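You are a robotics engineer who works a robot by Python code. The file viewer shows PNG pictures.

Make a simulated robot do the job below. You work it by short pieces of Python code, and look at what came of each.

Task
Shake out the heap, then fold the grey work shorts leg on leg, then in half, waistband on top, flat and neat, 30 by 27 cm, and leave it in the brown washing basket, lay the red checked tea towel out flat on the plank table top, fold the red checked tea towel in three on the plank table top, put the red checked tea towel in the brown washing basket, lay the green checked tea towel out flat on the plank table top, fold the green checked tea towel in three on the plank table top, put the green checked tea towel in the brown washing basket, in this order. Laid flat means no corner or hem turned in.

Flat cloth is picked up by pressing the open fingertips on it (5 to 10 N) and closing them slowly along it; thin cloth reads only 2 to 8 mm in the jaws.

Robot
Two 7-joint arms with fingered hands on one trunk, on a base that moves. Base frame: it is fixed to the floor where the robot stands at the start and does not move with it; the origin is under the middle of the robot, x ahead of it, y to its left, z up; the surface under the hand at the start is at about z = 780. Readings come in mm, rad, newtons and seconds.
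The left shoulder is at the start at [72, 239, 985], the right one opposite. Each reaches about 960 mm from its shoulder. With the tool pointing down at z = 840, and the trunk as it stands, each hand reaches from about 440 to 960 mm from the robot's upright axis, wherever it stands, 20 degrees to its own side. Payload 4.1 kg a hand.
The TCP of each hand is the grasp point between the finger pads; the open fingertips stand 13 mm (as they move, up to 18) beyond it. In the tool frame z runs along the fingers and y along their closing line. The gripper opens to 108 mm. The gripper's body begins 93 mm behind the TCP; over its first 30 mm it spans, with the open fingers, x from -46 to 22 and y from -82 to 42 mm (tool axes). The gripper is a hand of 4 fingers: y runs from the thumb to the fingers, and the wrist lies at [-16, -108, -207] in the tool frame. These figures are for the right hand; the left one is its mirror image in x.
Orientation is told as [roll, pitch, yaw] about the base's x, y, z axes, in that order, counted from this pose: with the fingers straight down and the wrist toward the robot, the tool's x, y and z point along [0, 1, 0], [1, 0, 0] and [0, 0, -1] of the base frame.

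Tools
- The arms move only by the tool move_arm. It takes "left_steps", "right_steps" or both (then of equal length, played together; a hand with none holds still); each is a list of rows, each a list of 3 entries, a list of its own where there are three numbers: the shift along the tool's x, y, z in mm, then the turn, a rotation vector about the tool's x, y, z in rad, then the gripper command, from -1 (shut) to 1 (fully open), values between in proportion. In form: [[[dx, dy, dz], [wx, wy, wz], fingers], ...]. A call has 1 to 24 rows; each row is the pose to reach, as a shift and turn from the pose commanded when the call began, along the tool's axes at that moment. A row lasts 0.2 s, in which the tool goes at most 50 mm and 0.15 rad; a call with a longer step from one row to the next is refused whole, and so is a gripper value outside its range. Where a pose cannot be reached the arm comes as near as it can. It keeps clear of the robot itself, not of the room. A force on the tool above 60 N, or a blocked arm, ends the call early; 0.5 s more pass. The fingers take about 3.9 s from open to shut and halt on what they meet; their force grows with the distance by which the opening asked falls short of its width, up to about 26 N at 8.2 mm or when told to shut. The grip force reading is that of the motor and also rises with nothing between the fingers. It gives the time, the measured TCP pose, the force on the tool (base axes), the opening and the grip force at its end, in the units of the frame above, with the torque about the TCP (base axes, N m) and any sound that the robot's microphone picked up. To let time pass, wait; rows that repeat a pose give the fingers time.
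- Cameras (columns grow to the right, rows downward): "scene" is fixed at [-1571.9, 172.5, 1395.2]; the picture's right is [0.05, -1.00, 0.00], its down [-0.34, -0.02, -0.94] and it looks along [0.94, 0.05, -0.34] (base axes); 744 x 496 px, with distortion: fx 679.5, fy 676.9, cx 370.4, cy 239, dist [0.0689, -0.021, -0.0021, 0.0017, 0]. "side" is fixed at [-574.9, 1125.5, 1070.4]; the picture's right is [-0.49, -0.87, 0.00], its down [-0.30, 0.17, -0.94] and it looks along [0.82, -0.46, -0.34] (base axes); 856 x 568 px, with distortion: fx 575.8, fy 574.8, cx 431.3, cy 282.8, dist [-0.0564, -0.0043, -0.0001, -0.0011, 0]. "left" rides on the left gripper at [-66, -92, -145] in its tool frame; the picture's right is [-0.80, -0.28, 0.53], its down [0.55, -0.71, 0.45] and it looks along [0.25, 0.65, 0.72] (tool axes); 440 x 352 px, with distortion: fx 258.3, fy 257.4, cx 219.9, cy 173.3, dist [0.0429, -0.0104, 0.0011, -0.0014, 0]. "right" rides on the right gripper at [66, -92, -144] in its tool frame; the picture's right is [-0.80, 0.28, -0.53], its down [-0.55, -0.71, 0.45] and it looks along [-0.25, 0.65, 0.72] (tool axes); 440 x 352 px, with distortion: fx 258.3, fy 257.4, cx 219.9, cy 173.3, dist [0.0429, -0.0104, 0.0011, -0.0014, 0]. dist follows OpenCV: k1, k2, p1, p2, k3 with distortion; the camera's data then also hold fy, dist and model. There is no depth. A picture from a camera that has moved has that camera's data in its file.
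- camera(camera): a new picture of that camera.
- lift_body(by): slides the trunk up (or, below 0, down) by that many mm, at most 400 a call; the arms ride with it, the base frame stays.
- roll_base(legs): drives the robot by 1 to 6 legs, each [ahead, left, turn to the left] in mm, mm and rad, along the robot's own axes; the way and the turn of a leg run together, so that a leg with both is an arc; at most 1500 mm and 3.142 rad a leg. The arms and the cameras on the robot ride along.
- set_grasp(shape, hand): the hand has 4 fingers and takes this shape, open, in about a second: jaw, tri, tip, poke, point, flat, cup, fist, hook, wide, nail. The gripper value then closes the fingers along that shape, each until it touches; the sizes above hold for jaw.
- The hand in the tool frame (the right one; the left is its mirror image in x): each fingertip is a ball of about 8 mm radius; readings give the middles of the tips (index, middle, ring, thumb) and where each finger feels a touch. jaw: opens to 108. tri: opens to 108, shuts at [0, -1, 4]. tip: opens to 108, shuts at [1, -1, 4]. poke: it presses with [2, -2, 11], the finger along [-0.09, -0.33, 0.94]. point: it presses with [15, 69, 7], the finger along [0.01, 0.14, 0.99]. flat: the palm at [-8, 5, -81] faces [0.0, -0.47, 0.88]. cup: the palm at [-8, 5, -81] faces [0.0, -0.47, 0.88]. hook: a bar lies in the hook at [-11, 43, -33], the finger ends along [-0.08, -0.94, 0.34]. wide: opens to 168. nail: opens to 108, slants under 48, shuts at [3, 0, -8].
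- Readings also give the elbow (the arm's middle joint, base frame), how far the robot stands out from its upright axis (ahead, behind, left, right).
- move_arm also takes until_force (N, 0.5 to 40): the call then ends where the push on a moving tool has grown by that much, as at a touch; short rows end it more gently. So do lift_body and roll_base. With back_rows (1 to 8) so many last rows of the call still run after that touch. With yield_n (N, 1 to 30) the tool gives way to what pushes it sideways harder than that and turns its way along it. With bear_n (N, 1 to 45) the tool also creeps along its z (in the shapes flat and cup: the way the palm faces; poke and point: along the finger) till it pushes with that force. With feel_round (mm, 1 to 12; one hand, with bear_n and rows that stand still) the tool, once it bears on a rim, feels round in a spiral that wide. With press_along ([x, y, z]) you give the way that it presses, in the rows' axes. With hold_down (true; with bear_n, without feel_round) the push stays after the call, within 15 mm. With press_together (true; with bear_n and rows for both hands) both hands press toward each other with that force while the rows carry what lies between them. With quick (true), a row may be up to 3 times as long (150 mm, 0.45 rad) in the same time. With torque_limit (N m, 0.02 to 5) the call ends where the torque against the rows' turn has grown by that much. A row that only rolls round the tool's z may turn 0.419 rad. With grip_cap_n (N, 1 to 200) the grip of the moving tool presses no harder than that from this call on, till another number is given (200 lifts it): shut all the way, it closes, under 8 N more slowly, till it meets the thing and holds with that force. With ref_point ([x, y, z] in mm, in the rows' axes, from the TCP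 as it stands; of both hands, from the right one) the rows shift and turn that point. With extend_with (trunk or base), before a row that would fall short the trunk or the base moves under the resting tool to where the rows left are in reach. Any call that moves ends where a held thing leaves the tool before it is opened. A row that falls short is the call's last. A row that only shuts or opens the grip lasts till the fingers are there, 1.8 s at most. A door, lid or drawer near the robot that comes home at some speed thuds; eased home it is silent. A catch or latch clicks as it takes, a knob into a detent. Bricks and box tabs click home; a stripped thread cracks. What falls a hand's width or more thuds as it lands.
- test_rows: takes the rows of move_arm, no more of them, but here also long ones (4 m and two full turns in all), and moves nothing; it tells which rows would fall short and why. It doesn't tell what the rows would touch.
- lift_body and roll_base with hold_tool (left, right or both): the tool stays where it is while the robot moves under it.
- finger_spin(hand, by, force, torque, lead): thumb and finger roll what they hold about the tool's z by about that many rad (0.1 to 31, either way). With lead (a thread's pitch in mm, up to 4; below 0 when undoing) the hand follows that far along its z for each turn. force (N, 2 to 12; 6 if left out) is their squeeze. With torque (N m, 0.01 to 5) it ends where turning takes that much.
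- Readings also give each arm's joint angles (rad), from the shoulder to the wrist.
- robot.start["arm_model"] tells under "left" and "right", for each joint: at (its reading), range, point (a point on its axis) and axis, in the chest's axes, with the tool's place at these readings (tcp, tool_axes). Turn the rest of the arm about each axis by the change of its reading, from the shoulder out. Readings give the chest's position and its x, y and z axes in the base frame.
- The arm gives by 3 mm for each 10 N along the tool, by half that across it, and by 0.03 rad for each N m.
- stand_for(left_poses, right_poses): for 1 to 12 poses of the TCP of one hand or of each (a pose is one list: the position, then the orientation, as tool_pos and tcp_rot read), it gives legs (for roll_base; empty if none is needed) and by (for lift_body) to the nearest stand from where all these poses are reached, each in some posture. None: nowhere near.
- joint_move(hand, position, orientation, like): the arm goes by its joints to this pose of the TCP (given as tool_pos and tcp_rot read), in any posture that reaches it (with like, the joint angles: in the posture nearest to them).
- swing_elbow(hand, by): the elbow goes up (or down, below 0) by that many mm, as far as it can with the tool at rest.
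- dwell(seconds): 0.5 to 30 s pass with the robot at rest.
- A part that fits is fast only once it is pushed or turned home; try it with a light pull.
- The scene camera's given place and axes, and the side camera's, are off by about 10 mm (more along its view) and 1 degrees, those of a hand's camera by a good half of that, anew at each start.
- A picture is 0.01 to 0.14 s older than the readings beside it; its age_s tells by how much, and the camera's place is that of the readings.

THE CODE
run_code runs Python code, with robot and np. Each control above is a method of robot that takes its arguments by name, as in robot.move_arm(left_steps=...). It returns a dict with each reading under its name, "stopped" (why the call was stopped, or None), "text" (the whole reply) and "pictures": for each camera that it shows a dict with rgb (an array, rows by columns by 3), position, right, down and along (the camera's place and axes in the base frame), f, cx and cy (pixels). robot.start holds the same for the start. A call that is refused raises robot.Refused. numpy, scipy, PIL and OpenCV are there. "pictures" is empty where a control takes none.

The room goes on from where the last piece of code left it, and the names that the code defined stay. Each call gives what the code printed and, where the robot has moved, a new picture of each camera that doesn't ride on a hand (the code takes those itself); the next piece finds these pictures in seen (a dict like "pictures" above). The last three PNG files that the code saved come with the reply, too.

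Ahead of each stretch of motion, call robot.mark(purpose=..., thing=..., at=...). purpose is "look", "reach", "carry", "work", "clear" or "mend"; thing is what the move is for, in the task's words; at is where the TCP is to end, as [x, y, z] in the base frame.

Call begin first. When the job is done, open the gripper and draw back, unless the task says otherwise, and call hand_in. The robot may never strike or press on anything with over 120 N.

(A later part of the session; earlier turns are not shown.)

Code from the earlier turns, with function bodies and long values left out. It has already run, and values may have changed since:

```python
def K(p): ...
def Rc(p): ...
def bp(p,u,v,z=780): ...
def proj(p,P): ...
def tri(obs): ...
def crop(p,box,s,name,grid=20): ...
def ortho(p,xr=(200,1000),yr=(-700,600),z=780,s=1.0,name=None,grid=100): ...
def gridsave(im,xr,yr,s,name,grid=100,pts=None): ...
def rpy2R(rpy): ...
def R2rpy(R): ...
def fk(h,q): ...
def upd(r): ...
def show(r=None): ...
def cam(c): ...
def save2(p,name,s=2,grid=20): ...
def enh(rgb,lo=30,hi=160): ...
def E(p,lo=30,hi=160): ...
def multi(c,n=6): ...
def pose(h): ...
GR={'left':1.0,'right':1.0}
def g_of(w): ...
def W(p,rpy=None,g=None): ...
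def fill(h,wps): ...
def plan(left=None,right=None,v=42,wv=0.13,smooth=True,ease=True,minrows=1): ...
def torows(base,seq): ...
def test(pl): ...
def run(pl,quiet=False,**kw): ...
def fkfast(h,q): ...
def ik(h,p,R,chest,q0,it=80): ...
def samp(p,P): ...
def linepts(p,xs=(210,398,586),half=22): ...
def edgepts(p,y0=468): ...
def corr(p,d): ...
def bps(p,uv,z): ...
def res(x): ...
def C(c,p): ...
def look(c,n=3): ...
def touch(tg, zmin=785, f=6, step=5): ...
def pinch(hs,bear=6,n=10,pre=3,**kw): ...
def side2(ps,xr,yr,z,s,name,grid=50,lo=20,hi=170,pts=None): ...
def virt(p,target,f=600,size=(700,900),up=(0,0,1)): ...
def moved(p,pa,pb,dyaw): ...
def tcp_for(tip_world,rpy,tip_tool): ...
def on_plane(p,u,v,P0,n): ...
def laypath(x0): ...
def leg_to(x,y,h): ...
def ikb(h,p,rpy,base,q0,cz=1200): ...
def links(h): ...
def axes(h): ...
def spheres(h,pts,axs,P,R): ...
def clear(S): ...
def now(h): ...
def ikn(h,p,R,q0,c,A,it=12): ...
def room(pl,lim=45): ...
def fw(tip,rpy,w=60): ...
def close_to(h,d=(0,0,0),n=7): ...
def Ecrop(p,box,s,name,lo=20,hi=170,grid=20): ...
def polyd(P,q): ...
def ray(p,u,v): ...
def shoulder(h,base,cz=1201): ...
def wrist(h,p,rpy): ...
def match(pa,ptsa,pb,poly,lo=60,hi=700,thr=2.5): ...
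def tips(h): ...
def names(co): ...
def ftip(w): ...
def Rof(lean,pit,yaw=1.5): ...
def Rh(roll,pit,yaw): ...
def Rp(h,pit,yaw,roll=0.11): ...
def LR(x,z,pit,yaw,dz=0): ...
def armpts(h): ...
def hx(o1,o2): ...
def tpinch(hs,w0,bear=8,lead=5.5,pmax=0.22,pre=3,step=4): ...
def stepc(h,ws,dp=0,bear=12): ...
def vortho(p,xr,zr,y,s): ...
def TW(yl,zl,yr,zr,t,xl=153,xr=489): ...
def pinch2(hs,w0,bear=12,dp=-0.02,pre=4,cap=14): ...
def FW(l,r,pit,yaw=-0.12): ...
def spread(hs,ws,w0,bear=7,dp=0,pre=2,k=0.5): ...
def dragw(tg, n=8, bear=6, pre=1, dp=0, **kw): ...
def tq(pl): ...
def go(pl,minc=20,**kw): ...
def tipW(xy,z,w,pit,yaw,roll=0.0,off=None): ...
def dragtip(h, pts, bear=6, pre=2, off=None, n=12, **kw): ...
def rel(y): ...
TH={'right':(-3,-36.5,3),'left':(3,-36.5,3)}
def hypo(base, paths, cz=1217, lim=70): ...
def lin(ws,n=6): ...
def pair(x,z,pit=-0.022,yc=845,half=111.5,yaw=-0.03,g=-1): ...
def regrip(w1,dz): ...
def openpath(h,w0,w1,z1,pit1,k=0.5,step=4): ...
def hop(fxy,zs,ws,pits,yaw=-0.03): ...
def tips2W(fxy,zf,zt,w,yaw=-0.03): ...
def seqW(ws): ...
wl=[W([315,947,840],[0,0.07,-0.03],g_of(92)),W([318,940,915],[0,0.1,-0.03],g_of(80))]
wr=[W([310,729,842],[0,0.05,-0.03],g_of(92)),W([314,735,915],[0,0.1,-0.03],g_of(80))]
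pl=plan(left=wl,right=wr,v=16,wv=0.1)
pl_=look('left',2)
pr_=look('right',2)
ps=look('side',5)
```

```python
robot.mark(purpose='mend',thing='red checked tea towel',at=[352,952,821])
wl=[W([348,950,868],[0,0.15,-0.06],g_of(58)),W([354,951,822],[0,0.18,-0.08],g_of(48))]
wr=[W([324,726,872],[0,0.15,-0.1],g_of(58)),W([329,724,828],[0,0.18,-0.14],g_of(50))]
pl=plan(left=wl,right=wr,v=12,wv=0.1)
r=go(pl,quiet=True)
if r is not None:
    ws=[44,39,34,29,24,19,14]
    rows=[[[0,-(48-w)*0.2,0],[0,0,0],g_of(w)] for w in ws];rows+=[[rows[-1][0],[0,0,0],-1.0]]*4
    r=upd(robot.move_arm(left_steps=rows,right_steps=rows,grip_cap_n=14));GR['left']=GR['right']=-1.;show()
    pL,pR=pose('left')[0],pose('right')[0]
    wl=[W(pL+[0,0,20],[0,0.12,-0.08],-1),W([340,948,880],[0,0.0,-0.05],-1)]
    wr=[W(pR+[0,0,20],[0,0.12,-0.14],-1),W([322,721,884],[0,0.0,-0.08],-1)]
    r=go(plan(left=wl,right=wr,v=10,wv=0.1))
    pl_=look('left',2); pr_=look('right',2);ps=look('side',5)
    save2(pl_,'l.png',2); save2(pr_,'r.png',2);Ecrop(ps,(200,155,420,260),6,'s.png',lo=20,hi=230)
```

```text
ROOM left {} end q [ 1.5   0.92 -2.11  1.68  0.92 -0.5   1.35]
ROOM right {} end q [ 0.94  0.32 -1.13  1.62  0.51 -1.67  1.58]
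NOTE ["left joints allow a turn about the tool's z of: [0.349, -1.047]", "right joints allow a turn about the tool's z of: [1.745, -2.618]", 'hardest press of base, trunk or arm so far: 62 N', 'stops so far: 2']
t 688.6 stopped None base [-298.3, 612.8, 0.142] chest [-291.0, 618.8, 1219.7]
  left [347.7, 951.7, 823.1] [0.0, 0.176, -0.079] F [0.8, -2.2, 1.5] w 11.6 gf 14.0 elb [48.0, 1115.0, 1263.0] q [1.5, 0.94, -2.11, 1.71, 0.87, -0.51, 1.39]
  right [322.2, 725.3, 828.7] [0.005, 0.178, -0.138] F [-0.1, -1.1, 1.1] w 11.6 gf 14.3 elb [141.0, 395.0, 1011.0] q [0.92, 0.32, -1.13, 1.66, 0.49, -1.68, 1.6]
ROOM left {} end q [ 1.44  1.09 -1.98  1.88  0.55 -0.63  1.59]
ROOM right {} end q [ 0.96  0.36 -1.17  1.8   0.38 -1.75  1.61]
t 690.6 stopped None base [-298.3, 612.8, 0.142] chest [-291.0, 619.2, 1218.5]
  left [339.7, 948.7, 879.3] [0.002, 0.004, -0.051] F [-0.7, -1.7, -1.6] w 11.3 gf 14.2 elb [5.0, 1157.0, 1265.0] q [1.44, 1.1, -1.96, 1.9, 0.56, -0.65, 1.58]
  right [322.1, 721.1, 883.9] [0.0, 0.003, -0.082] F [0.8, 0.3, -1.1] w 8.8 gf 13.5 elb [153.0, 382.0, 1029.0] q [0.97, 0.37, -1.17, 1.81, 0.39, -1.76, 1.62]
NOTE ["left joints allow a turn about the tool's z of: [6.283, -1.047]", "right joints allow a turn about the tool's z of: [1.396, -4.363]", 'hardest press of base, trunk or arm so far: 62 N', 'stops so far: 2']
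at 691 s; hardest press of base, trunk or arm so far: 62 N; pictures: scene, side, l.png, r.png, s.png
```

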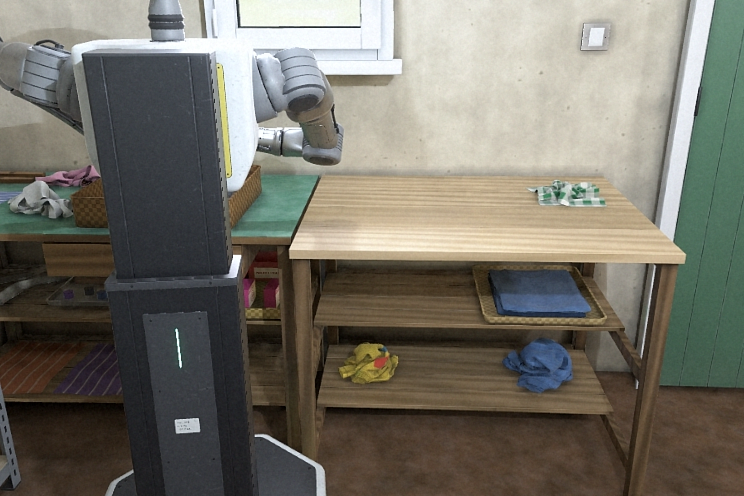

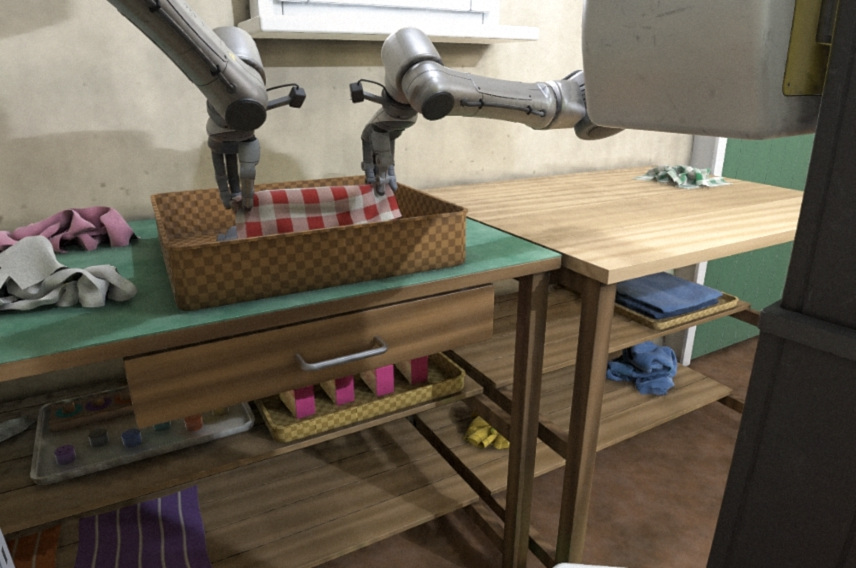

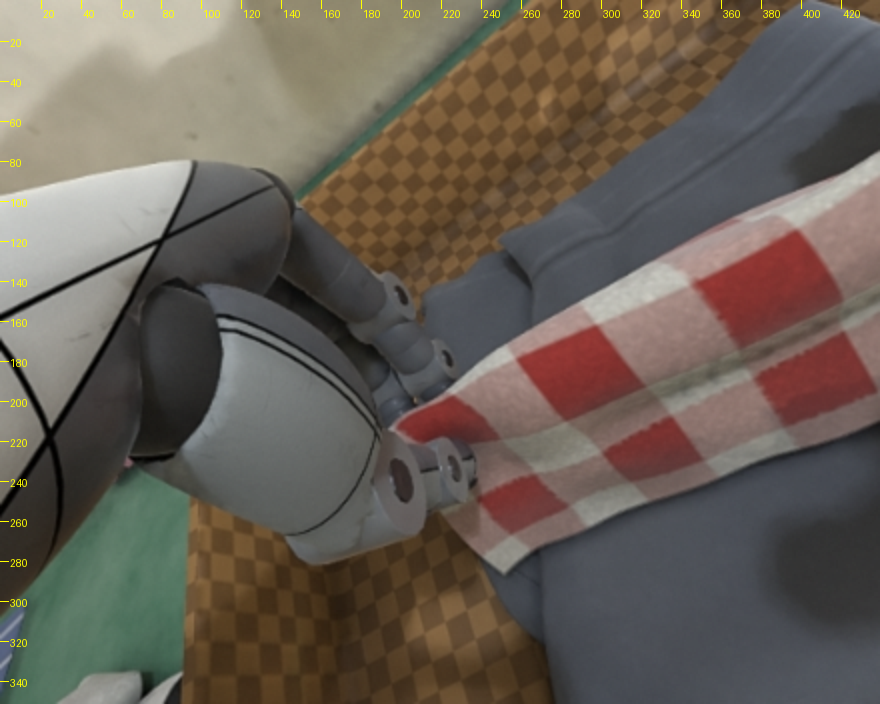

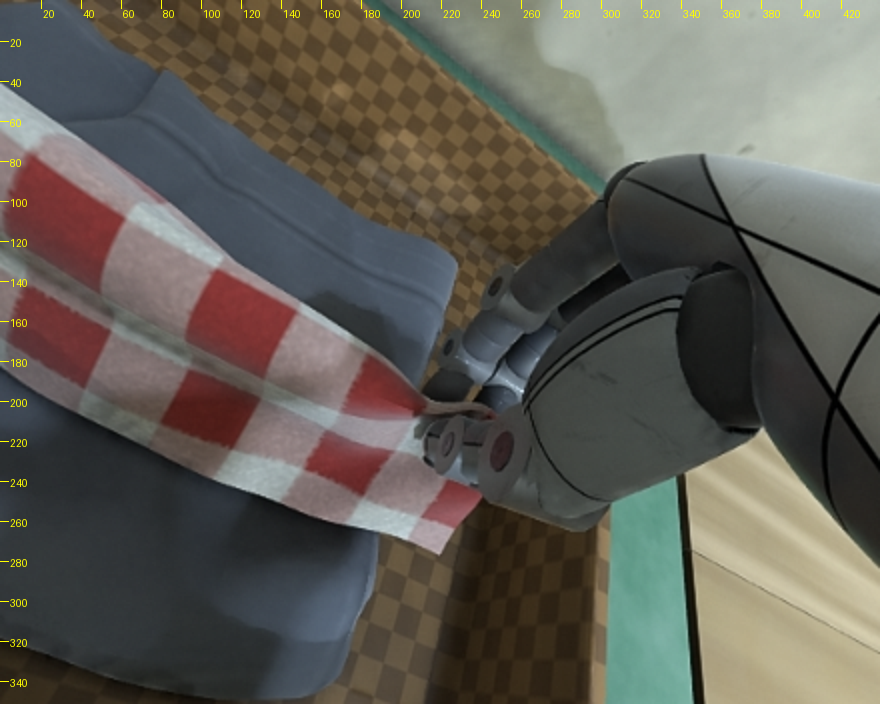

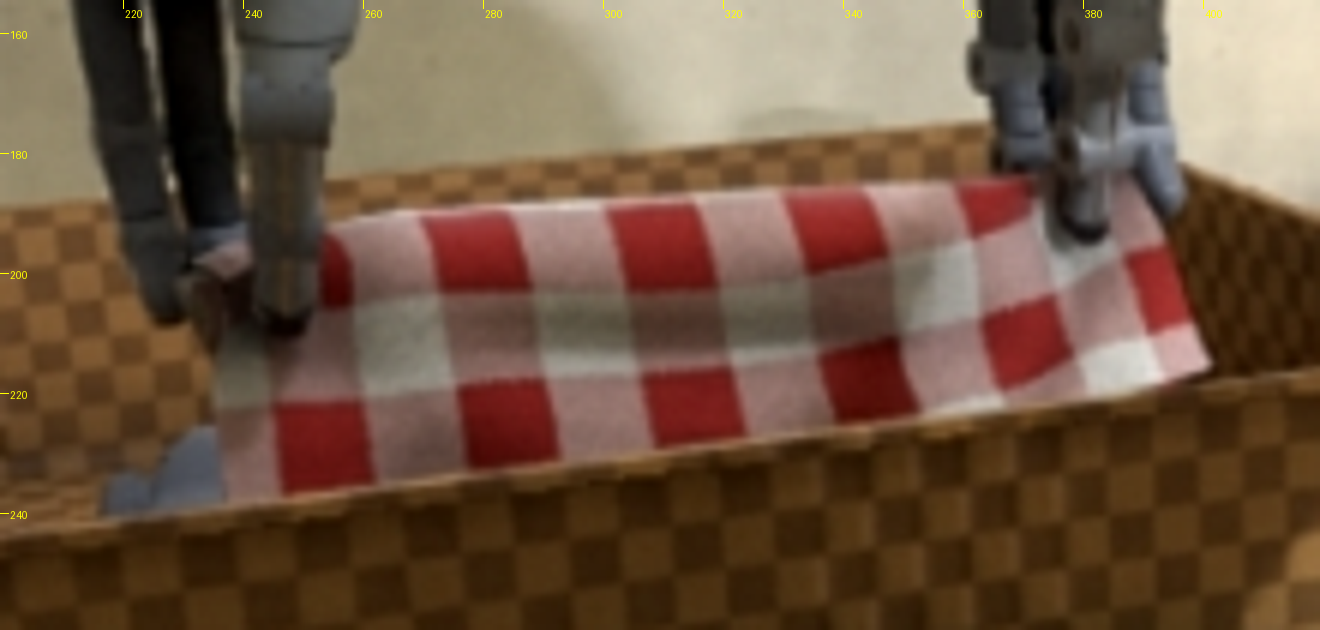

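```python
show()
robot.mark(purpose='mend',thing='red checked tea towel',at=[310,815,980])
P=[pair(330,950,yc=825,half=114,yaw=-0.03,pit=-0.02),pair(326,980,yc=702,half=114,yaw=0.142,pit=-0.02)]
r=go(plan(left=[a for a,b in P],right=[b for a,b in P],v=24,wv=0.1),quiet=True)
if r is not None:
    leg=leg_to(-520,290,0.0);print(leg)
    robot.mark(purpose='mend',thing='red checked tea towel',at=[110,404,980])
    r=upd(robot.roll_base(legs=[leg]));show();print([l for l in r['text'].split('\n') if not l.startswith(('left_','right_'))])
    ps=look('side',4);pl_=look('left',2); pr_=look('right',2)
    save2(pl_,'l.png',2); save2(pr_,'r.png',2)
    u,v=proj(ps,(pose('left')[0]+pose('right')[0])/2)[0]
    Ecrop(ps,(int(u-110),int(v-40),int(u+110),int(v+160)),4,'s.png',lo=30,hi=255)
```

```text
t 690.6 stopped None base [-298.3, 612.8, 0.142] chest [-291.0, 619.2, 1218.5]
  left [339.7, 948.7, 879.3] [0.002, 0.004, -0.051] F [-0.7, -1.7, -1.6] w 11.3 gf 14.2 elb [5.0, 1157.0, 1265.0] q [1.44, 1.1, -1.96, 1.9, 0.56, -0.65, 1.58]
  right [322.1, 721.1, 883.9] [0.0, 0.003, -0.082] F [0.8, 0.3, -1.1] w 8.8 gf 13.5 elb [153.0, 382.0, 1029.0] q [0.97, 0.37, -1.17, 1.81, 0.39, -1.76, 1.62]
ROOM left {} end q [ 1.66  0.95 -1.88  2.16  0.75 -1.1   1.89]
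ROOM right {} end q [ 0.94  0.76 -0.96  2.13  0.59 -1.65  1.31]
NOTE ["left joints allow a turn about the tool's z of: [1.222, -1.571]", "right joints allow a turn about the tool's z of: [1.571, -4.189]", 'hardest press of base, trunk or arm so far: 62 N', 'stops so far: 2']
[-244.2, -306.5, -0.142]
t 697.1 stopped None base [-519.6, 297.0, -0.008] chest [-511.4, 296.7, 1218.3]
  left [111.3, 405.4, 980.3] [0.0, -0.019, -0.005] F [0.7, -1.1, 1.2] w 11.2 gf 14.5 elb [-103.0, 719.0, 1327.0] q [1.68, 0.95, -1.89, 2.17, 0.75, -1.1, 1.9]
  right [111.5, 178.0, 979.9] [0.004, -0.017, -0.005] F [-0.8, -1.0, -1.1] w 5.9 gf 13.9 elb [-132.0, -139.0, 1086.0] q [0.94, 0.76, -0.96, 2.14, 0.6, -1.66, 1.33]
['time_s: 697.1', 'trunk travel left (down, up): [-725.0, 215.0]', 'robot x, y, heading: [-519.6, 297.0, -0.008]', 'stands out: [680.0, 290.0, 500.0, 510.0]', 'chest position: [-511.4, 296.7, 1218.3]', 'chest axes: [[1.0, 0.0007, -0.0046], [-0.0007, 1.0, 0.0], [0.0046, 0.0, 1.0]]', 'hardest press of base, trunk or arm so far: 62 N', 'stops so far: 2']
at 697 s; hardest press of base, trunk or arm so far: 62 N; pictures: scene, side, l.png, r.png, s.png
```

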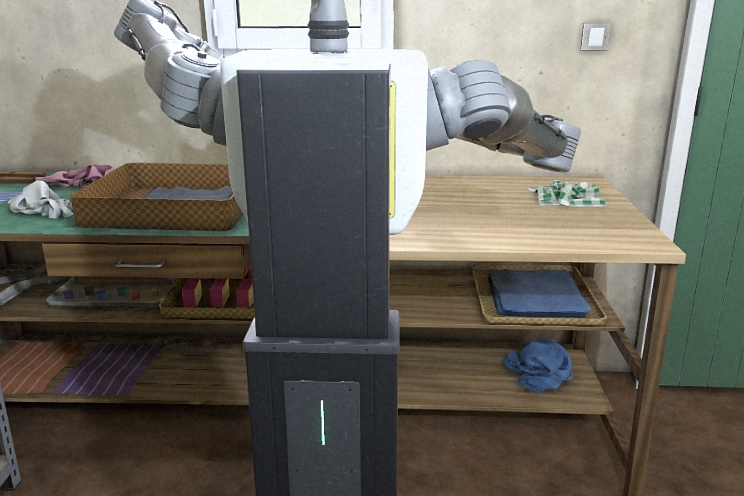

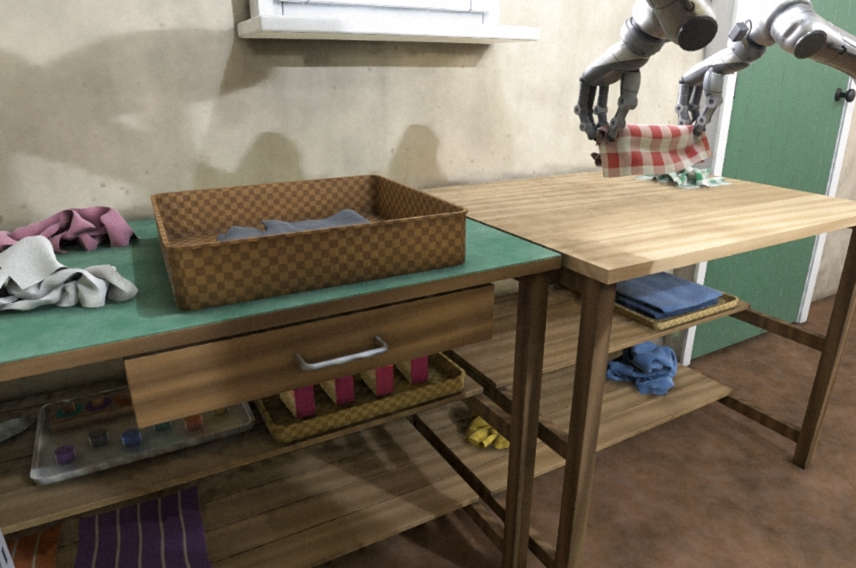

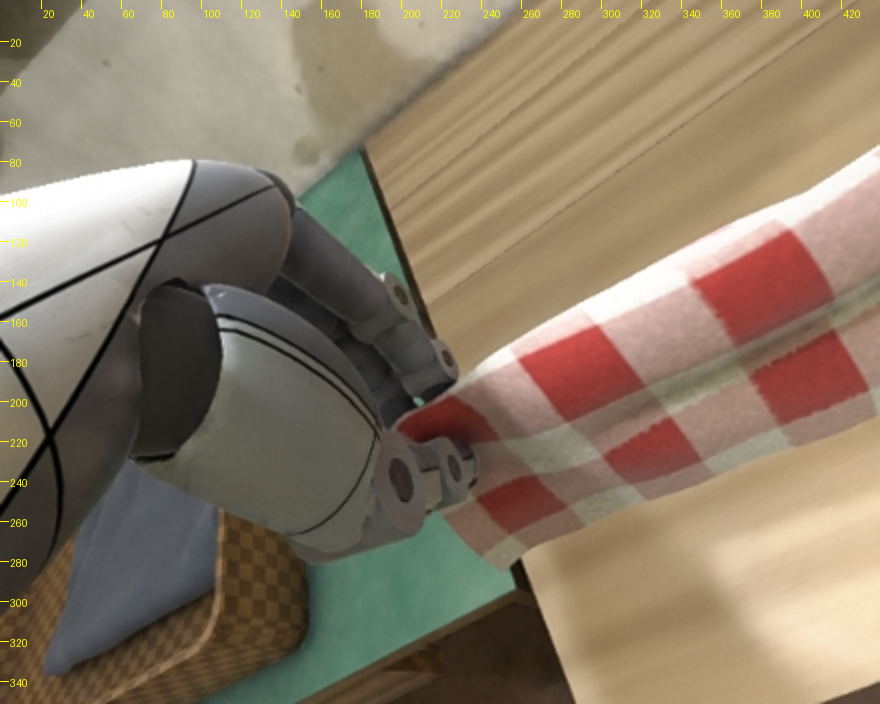

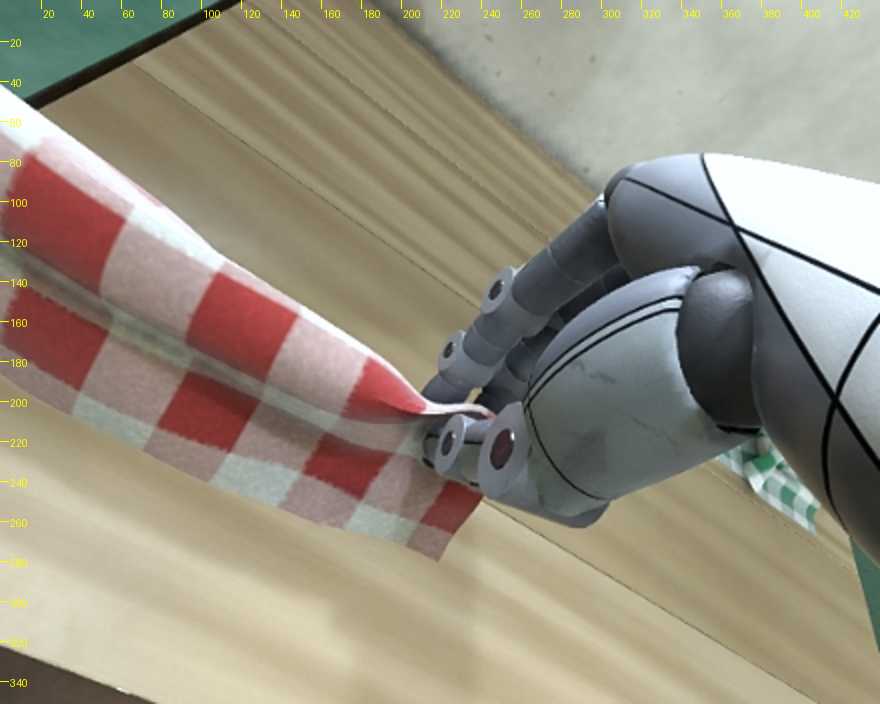

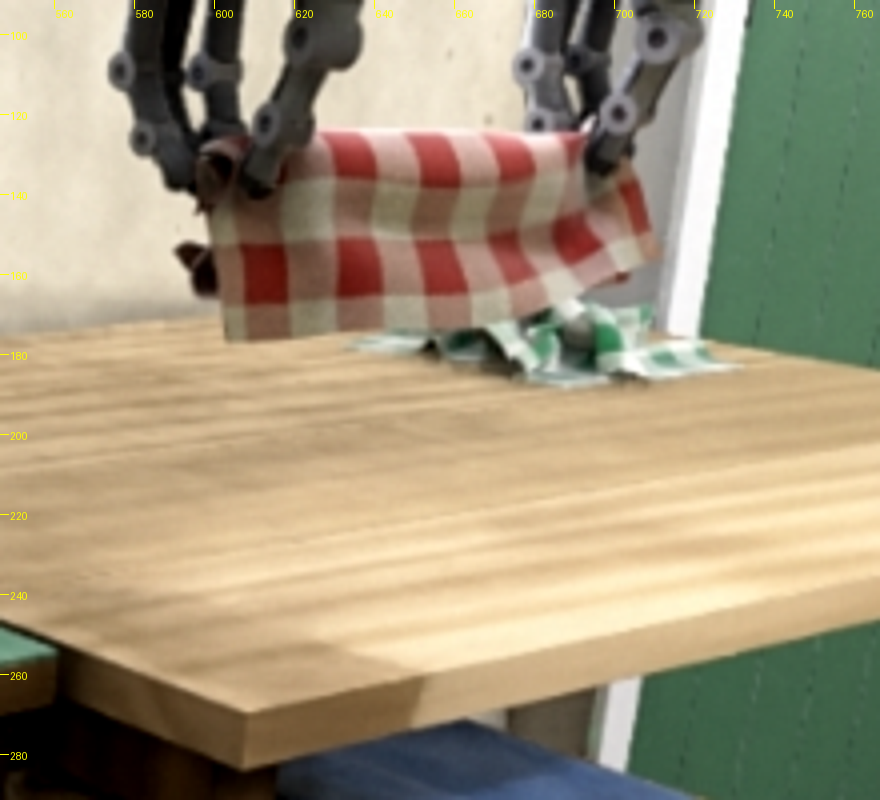

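```python
print(bp(pr_,1,323,782).round(),bp(pr_,77,351,782).round(),bp(pl_,288,351,782).round(),bp(pl_,410,350,782).round(),bp(pl_,439,341,782).round())
robot.mark(purpose='mend',thing='red checked tea towel',at=[122,404,803])
P=[pair(x,z,yc=290,half=114,yaw=0,pit=th) for x,z,th in [(82,900,-0.02),(72,850,-0.02),(90,828,0.0),(112,812,0.0),(122,803,0.0)]]
pl=plan(left=[a for a,b in P],right=[b for a,b in P],v=16,wv=0.1)
r=go(pl,minc=15)
if r is not None:
    ps=look('side',4);pl_=look('left',2); pr_=look('right',2)
    side2([pl_,pr_],(0,220),(120,470),786,2.4,'o.png',grid=20,lo=20,hi=200)
    u,v=proj(ps,(pose('left')[0]+pose('right')[0])/2)[0]
    Ecrop(ps,(int(u-100),int(v-40),int(u+100),int(v+50)),7,'s.png',lo=30,hi=255)
```

```text
[ 20. 268. 782.] [ 20. 196. 782.] [ 55. 465. 782.] [ 23. 355. 782.] [ 22. 330. 782.]
ROOM left {} end q [ 1.37  0.76 -1.98  1.87  0.44 -0.99  2.01]
ROOM right {} end q [ 0.75  0.67 -1.14  1.85  0.32 -1.33  1.33]
t 700.7 stopped None base [-519.6, 297.0, -0.008] chest [-512.0, 296.7, 1218.2]
  left [121.7, 404.0, 803.7] [0.002, -0.002, 0.002] F [0.2, -1.3, 1.8] w 11.2 gf 14.0 elb [-79.0, 692.0, 1198.0] q [1.37, 0.76, -1.98, 1.88, 0.44, -1.01, 2.01]
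  right [121.5, 176.1, 803.9] [0.0, 0.0, 0.002] F [0.3, 0.1, 1.0] w 5.9 gf 14.0 elb [-175.0, -126.0, 1007.0] q [0.74, 0.67, -1.13, 1.86, 0.32, -1.34, 1.32]
NOTE ["left joints allow a turn about the tool's z of: [6.283, -1.745]", "right joints allow a turn about the tool's z of: [1.047, -4.014]", 'hardest press of base, trunk or arm so far: 62 N', 'stops so far: 2']
at 701 s; hardest press of base, trunk or arm so far: 62 N; pictures: scene, side, t.png, o.png, s.png
```

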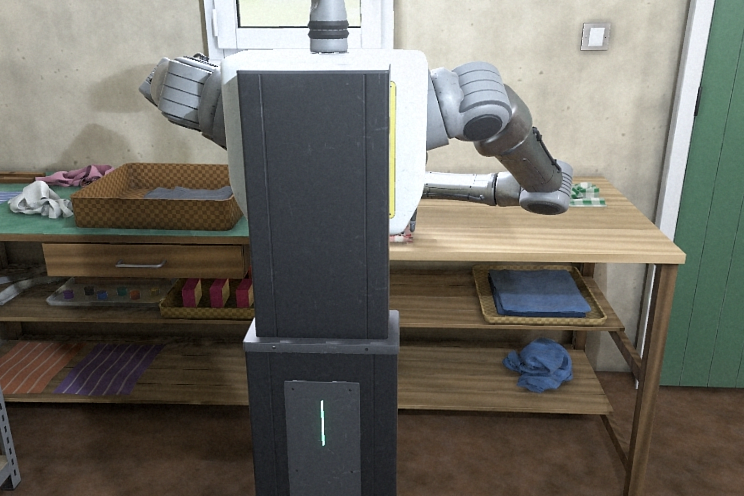

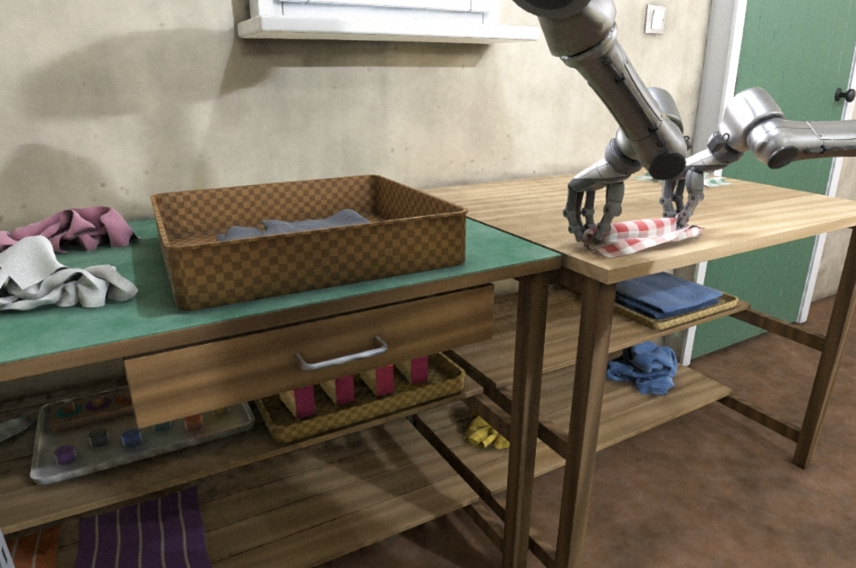

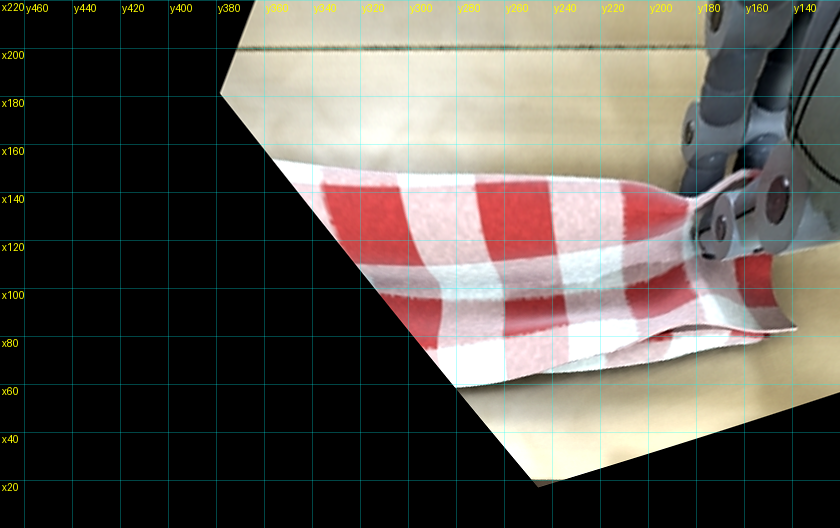

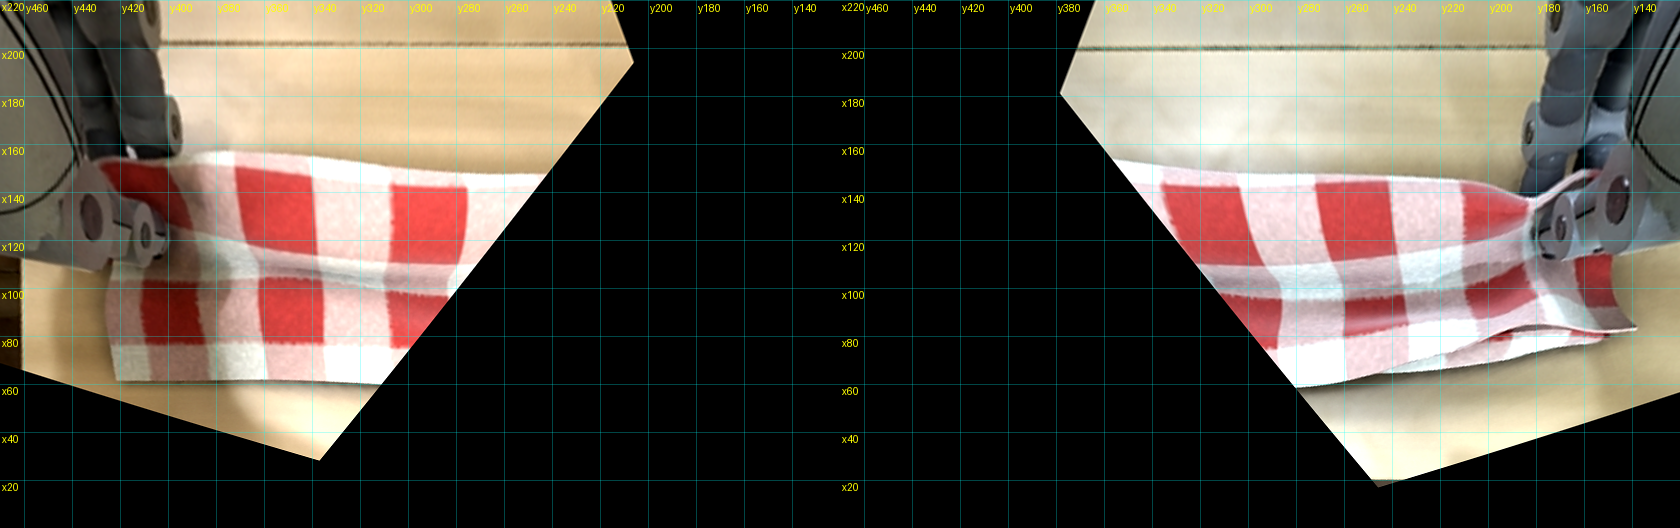

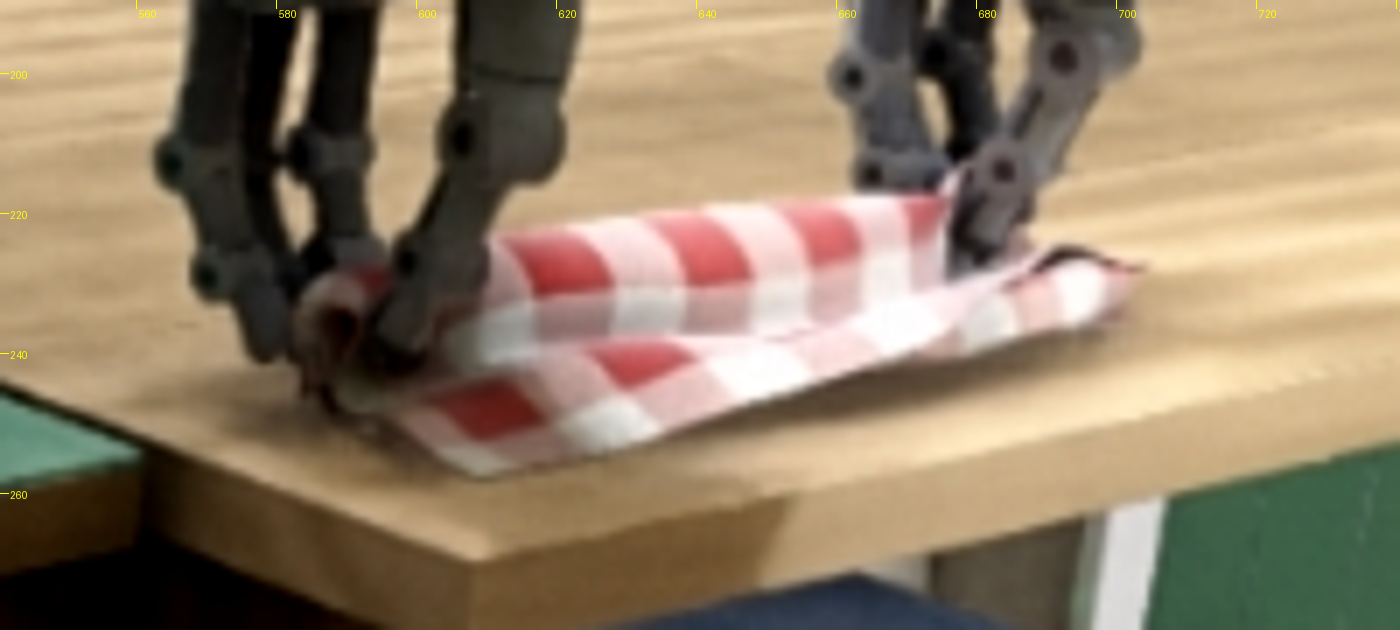

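```python
robot.mark(purpose='mend',thing='red checked tea towel',at=[105,404,850])
P=[pair(x,z,yc=290,half=114,yaw=0,pit=th,g=g_of(w)) for x,z,th,w in [(119,804,0.0,26),(114,812,0.0,48),(104,858,-0.1,56)]]
pl={'left':[],'right':[]}
pl=plan(left=[a for a,b in P[:2]],right=[b for a,b in P[:2]],v=1.8,ease=False);r=go(pl,quiet=True)
r=go(plan(left=[P[2][0]],right=[P[2][1]],v=14))
ps=look('side',6);pl_=look('left',2); pr_=look('right',2)
side2([pl_,pr_],(0,220),(120,470),786,2.4,'o.png',grid=20,lo=20,hi=200)
Ecrop(ps,(555,205,725,275),9,'s.png',lo=10,hi=255)
```

```text
ROOM left {} end q [ 1.38  0.77 -1.98  1.91  0.45 -1.02  2.02]
ROOM right {} end q [ 0.74  0.68 -1.13  1.89  0.32 -1.36  1.32]
NOTE ["left joints allow a turn about the tool's z of: [6.283, -1.745]", "right joints allow a turn about the tool's z of: [1.745, -4.014]", 'hardest press of base, trunk or arm so far: 62 N', 'stops so far: 2']
ROOM left {} end q [ 1.41  0.83 -1.96  2.05  0.36 -1.14  2.07]
ROOM right {} end q [ 0.75  0.72 -1.12  2.03  0.24 -1.43  1.37]
t 704.3 stopped None base [-519.6, 297.0, -0.008] chest [-511.8, 296.7, 1216.3]
  left [104.1, 403.8, 858.4] [-0.002, -0.094, -0.004] F [1.7, 0.2, 0.2] w 54.5 gf 0.0 elb [-86.0, 710.0, 1225.0] q [1.43, 0.83, -1.96, 2.06, 0.37, -1.14, 2.07]
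  right [103.6, 175.8, 858.0] [-0.002, -0.096, -0.005] F [0.1, -1.1, -1.4] w 54.5 gf 0.1 elb [-178.0, -142.0, 1016.0] q [0.74, 0.72, -1.11, 2.04, 0.24, -1.45, 1.37]
NOTE ["left joints allow a turn about the tool's z of: [6.283, -1.396]", "right joints allow a turn about the tool's z of: [1.396, -4.363]", 'hardest press of base, trunk or arm so far: 62 N', 'stops so far: 2']
at 704 s; hardest press of base, trunk or arm so far: 62 N; pictures: scene, side, t.png, o.png, s.png
```

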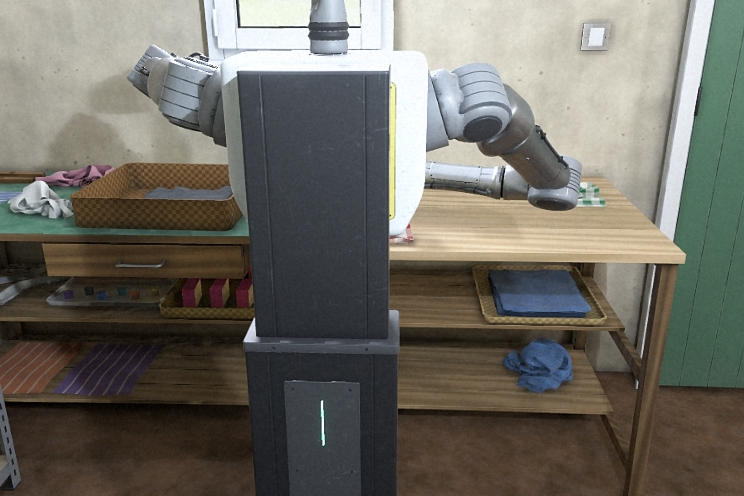

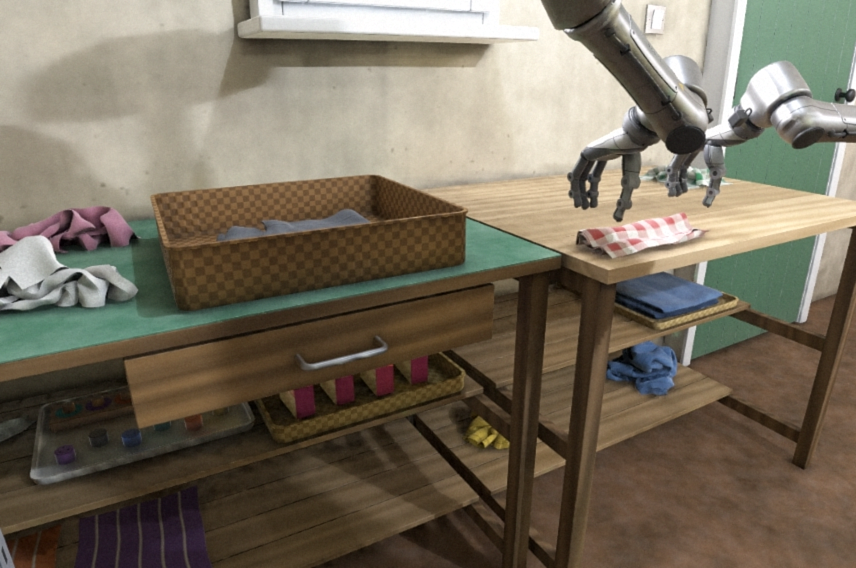

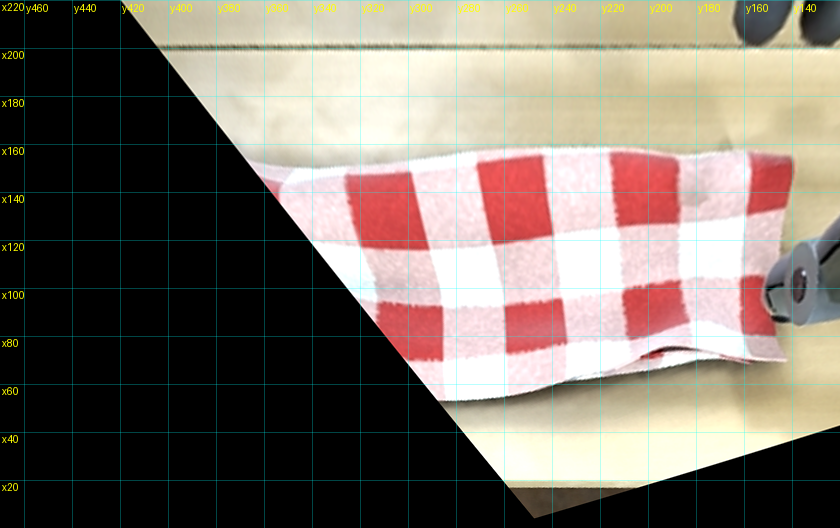

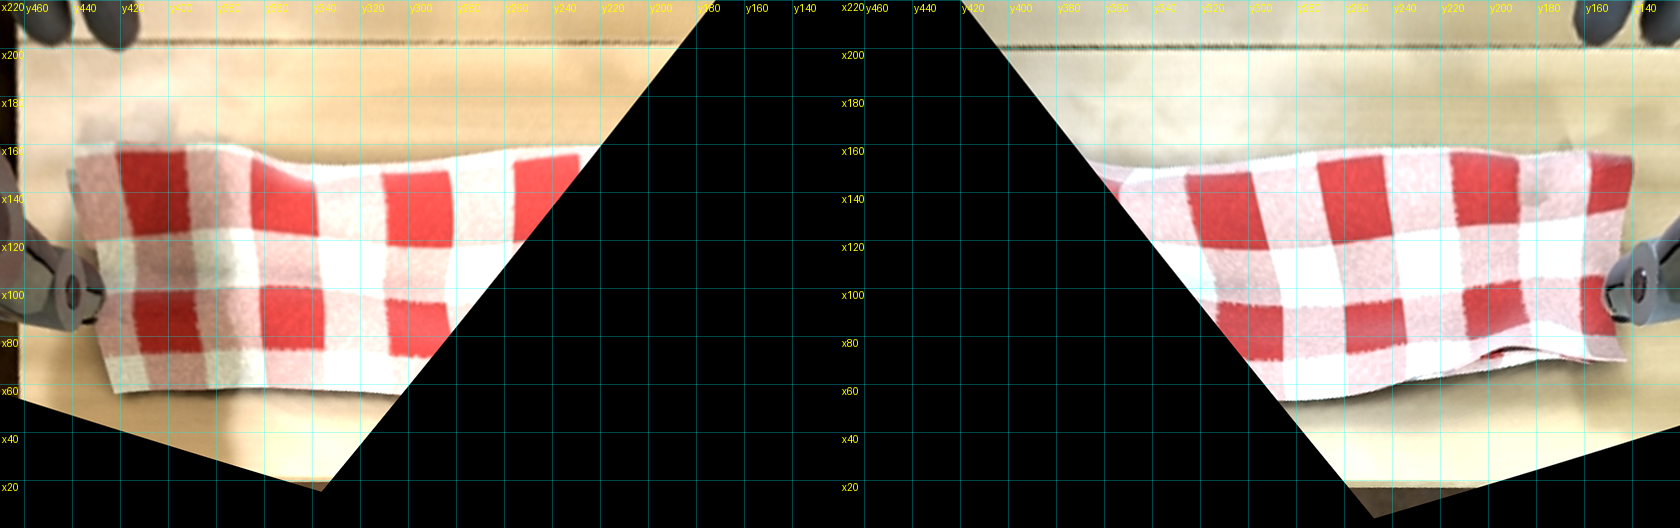

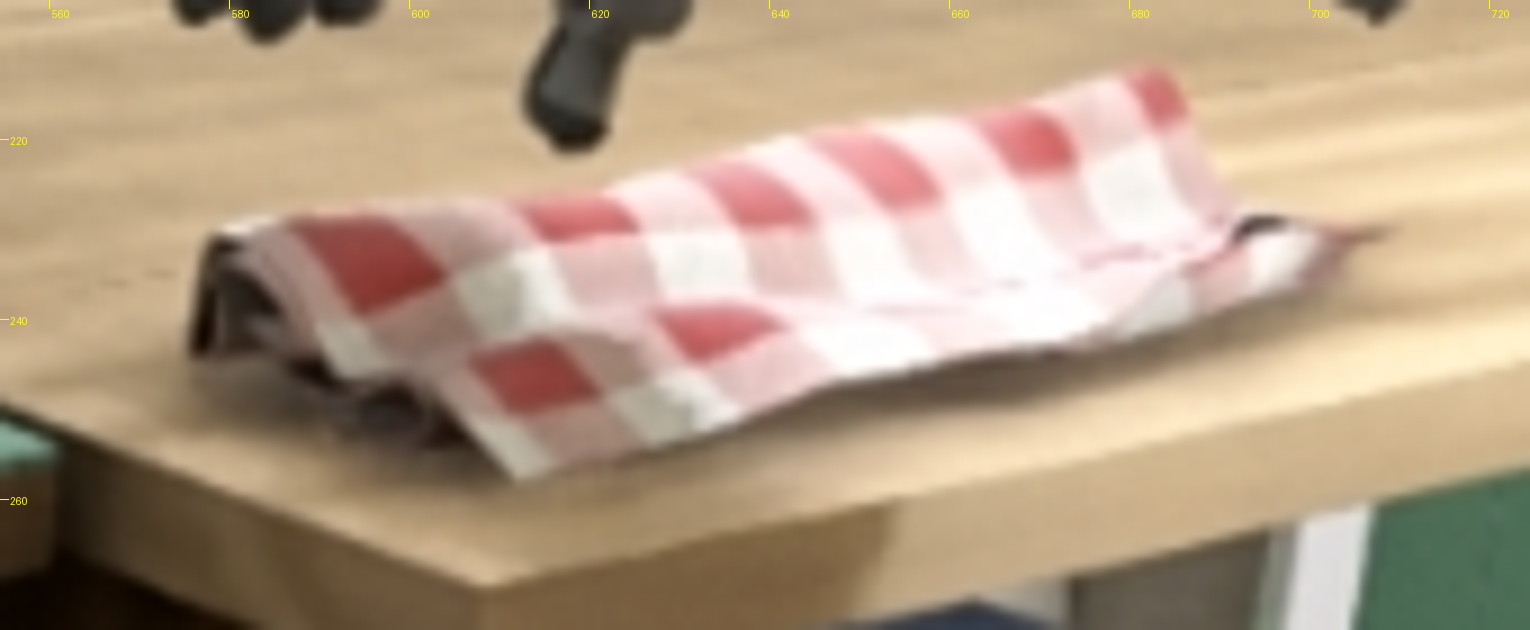

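```python
robot.mark(purpose='mend',thing='red checked tea towel',at=[66,402,808])
wl=[tipW((130,402),826,56,-0.36,0.0,off=TH['left']),tipW((124,402),799,56,-0.36,0.0,off=TH['left'])]
wr=[tipW((124,182),826,56,-0.36,0.0,off=TH['right']),tipW((118,182),799,56,-0.36,0.0,off=TH['right'])]
r=go(plan(left=wl,right=wr,v=10,wv=0.08),quiet=True)
pL,pR=pose('left')[0],pose('right')[0]
r=touch({'left':pL[:2]-[4,0],'right':pR[:2]-[4,0]},zmin=802,f=5,step=3)
print(tips('left')[3].round(),tips('right')[3].round())
ps=look('side',4);Ecrop(ps,(555,205,725,275),9,'s0.png',lo=10,hi=255)
r=dragw({'left':(-50,0),'right':(-48,0)},n=8,bear=5,pre=1)
ps=look('side',6);pl_=look('left',2); pr_=look('right',2)
side2([pl_,pr_],(-40,200),(120,470),786,2.4,'o.png',grid=20,lo=20,hi=220)
Ecrop(ps,(555,205,735,290),9,'s.png',lo=10,hi=255)
```

```text
ROOM left {} end q [ 1.27  0.72 -1.98  1.81  0.   -1.18  2.21]
ROOM right {} end q [ 0.67  0.64 -1.19  1.79 -0.16 -1.2   1.49]
NOTE ["left joints allow a turn about the tool's z of: [6.283, -1.571]", "right joints allow a turn about the tool's z of: [0.873, -6.283]", 'hardest press of base, trunk or arm so far: 62 N', 'stops so far: 2']
t 708.7 stopped stopped in row 4 (left hand): the force on the tool changed by as much as was asked; the commanded pose now lies on the row's line, as far along as the tool got base [-519.6, 297.0, -0.008] chest [-512.4, 296.7, 1218.4]
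  left [154.1, 399.2, 812.6] [0.0, -0.358, 0.002] F [1.9, -2.5, 4.1] w 54.9 gf 0.0 elb [-87.0, 693.0, 1152.0] q [1.25, 0.72, -1.97, 1.81, -0.01, -1.2, 2.19]
  right [148.4, 185.5, 810.3] [0.0, -0.361, 0.002] F [0.0, 1.3, 1.8] w 54.9 gf 0.2 elb [-199.0, -122.0, 979.0] q [0.65, 0.64, -1.19, 1.79, -0.18, -1.2, 1.5]
NOTE ["left joints allow a turn about the tool's z of: [6.283, -1.571]", "right joints allow a turn about the tool's z of: [0.873, -6.283]", 'hardest press of base, trunk or arm so far: 62 N', 'stops so far: 2', "stopped in row 4 (left hand): the force on the tool changed by as much as was asked; the commanded pose now lies on the row's line, as far along as the tool got"]
[123. 402. 797.] [117. 182. 795.]
t 711.1 stopped None base [-519.6, 297.0, -0.008] chest [-514.3, 296.7, 1218.7]
  left [106.8, 398.2, 810.5] [-0.002, -0.36, 0.002] F [5.7, -0.9, 15.4] w 54.0 gf 0.1 elb [-97.0, 705.0, 1137.0] q [1.2, 0.74, -1.96, 1.93, -0.06, -1.31, 2.19]
  right [103.8, 185.8, 806.5] [0.002, -0.363, 0.002] F [3.1, 1.0, 12.7] w 54.7 gf 0.0 elb [-224.0, -132.0, 964.0] q [0.58, 0.66, -1.2, 1.9, -0.25, -1.26, 1.5]
at 711 s; hardest press of base, trunk or arm so far: 62 N; pictures: scene, side, t.png, o.png, s.png
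```

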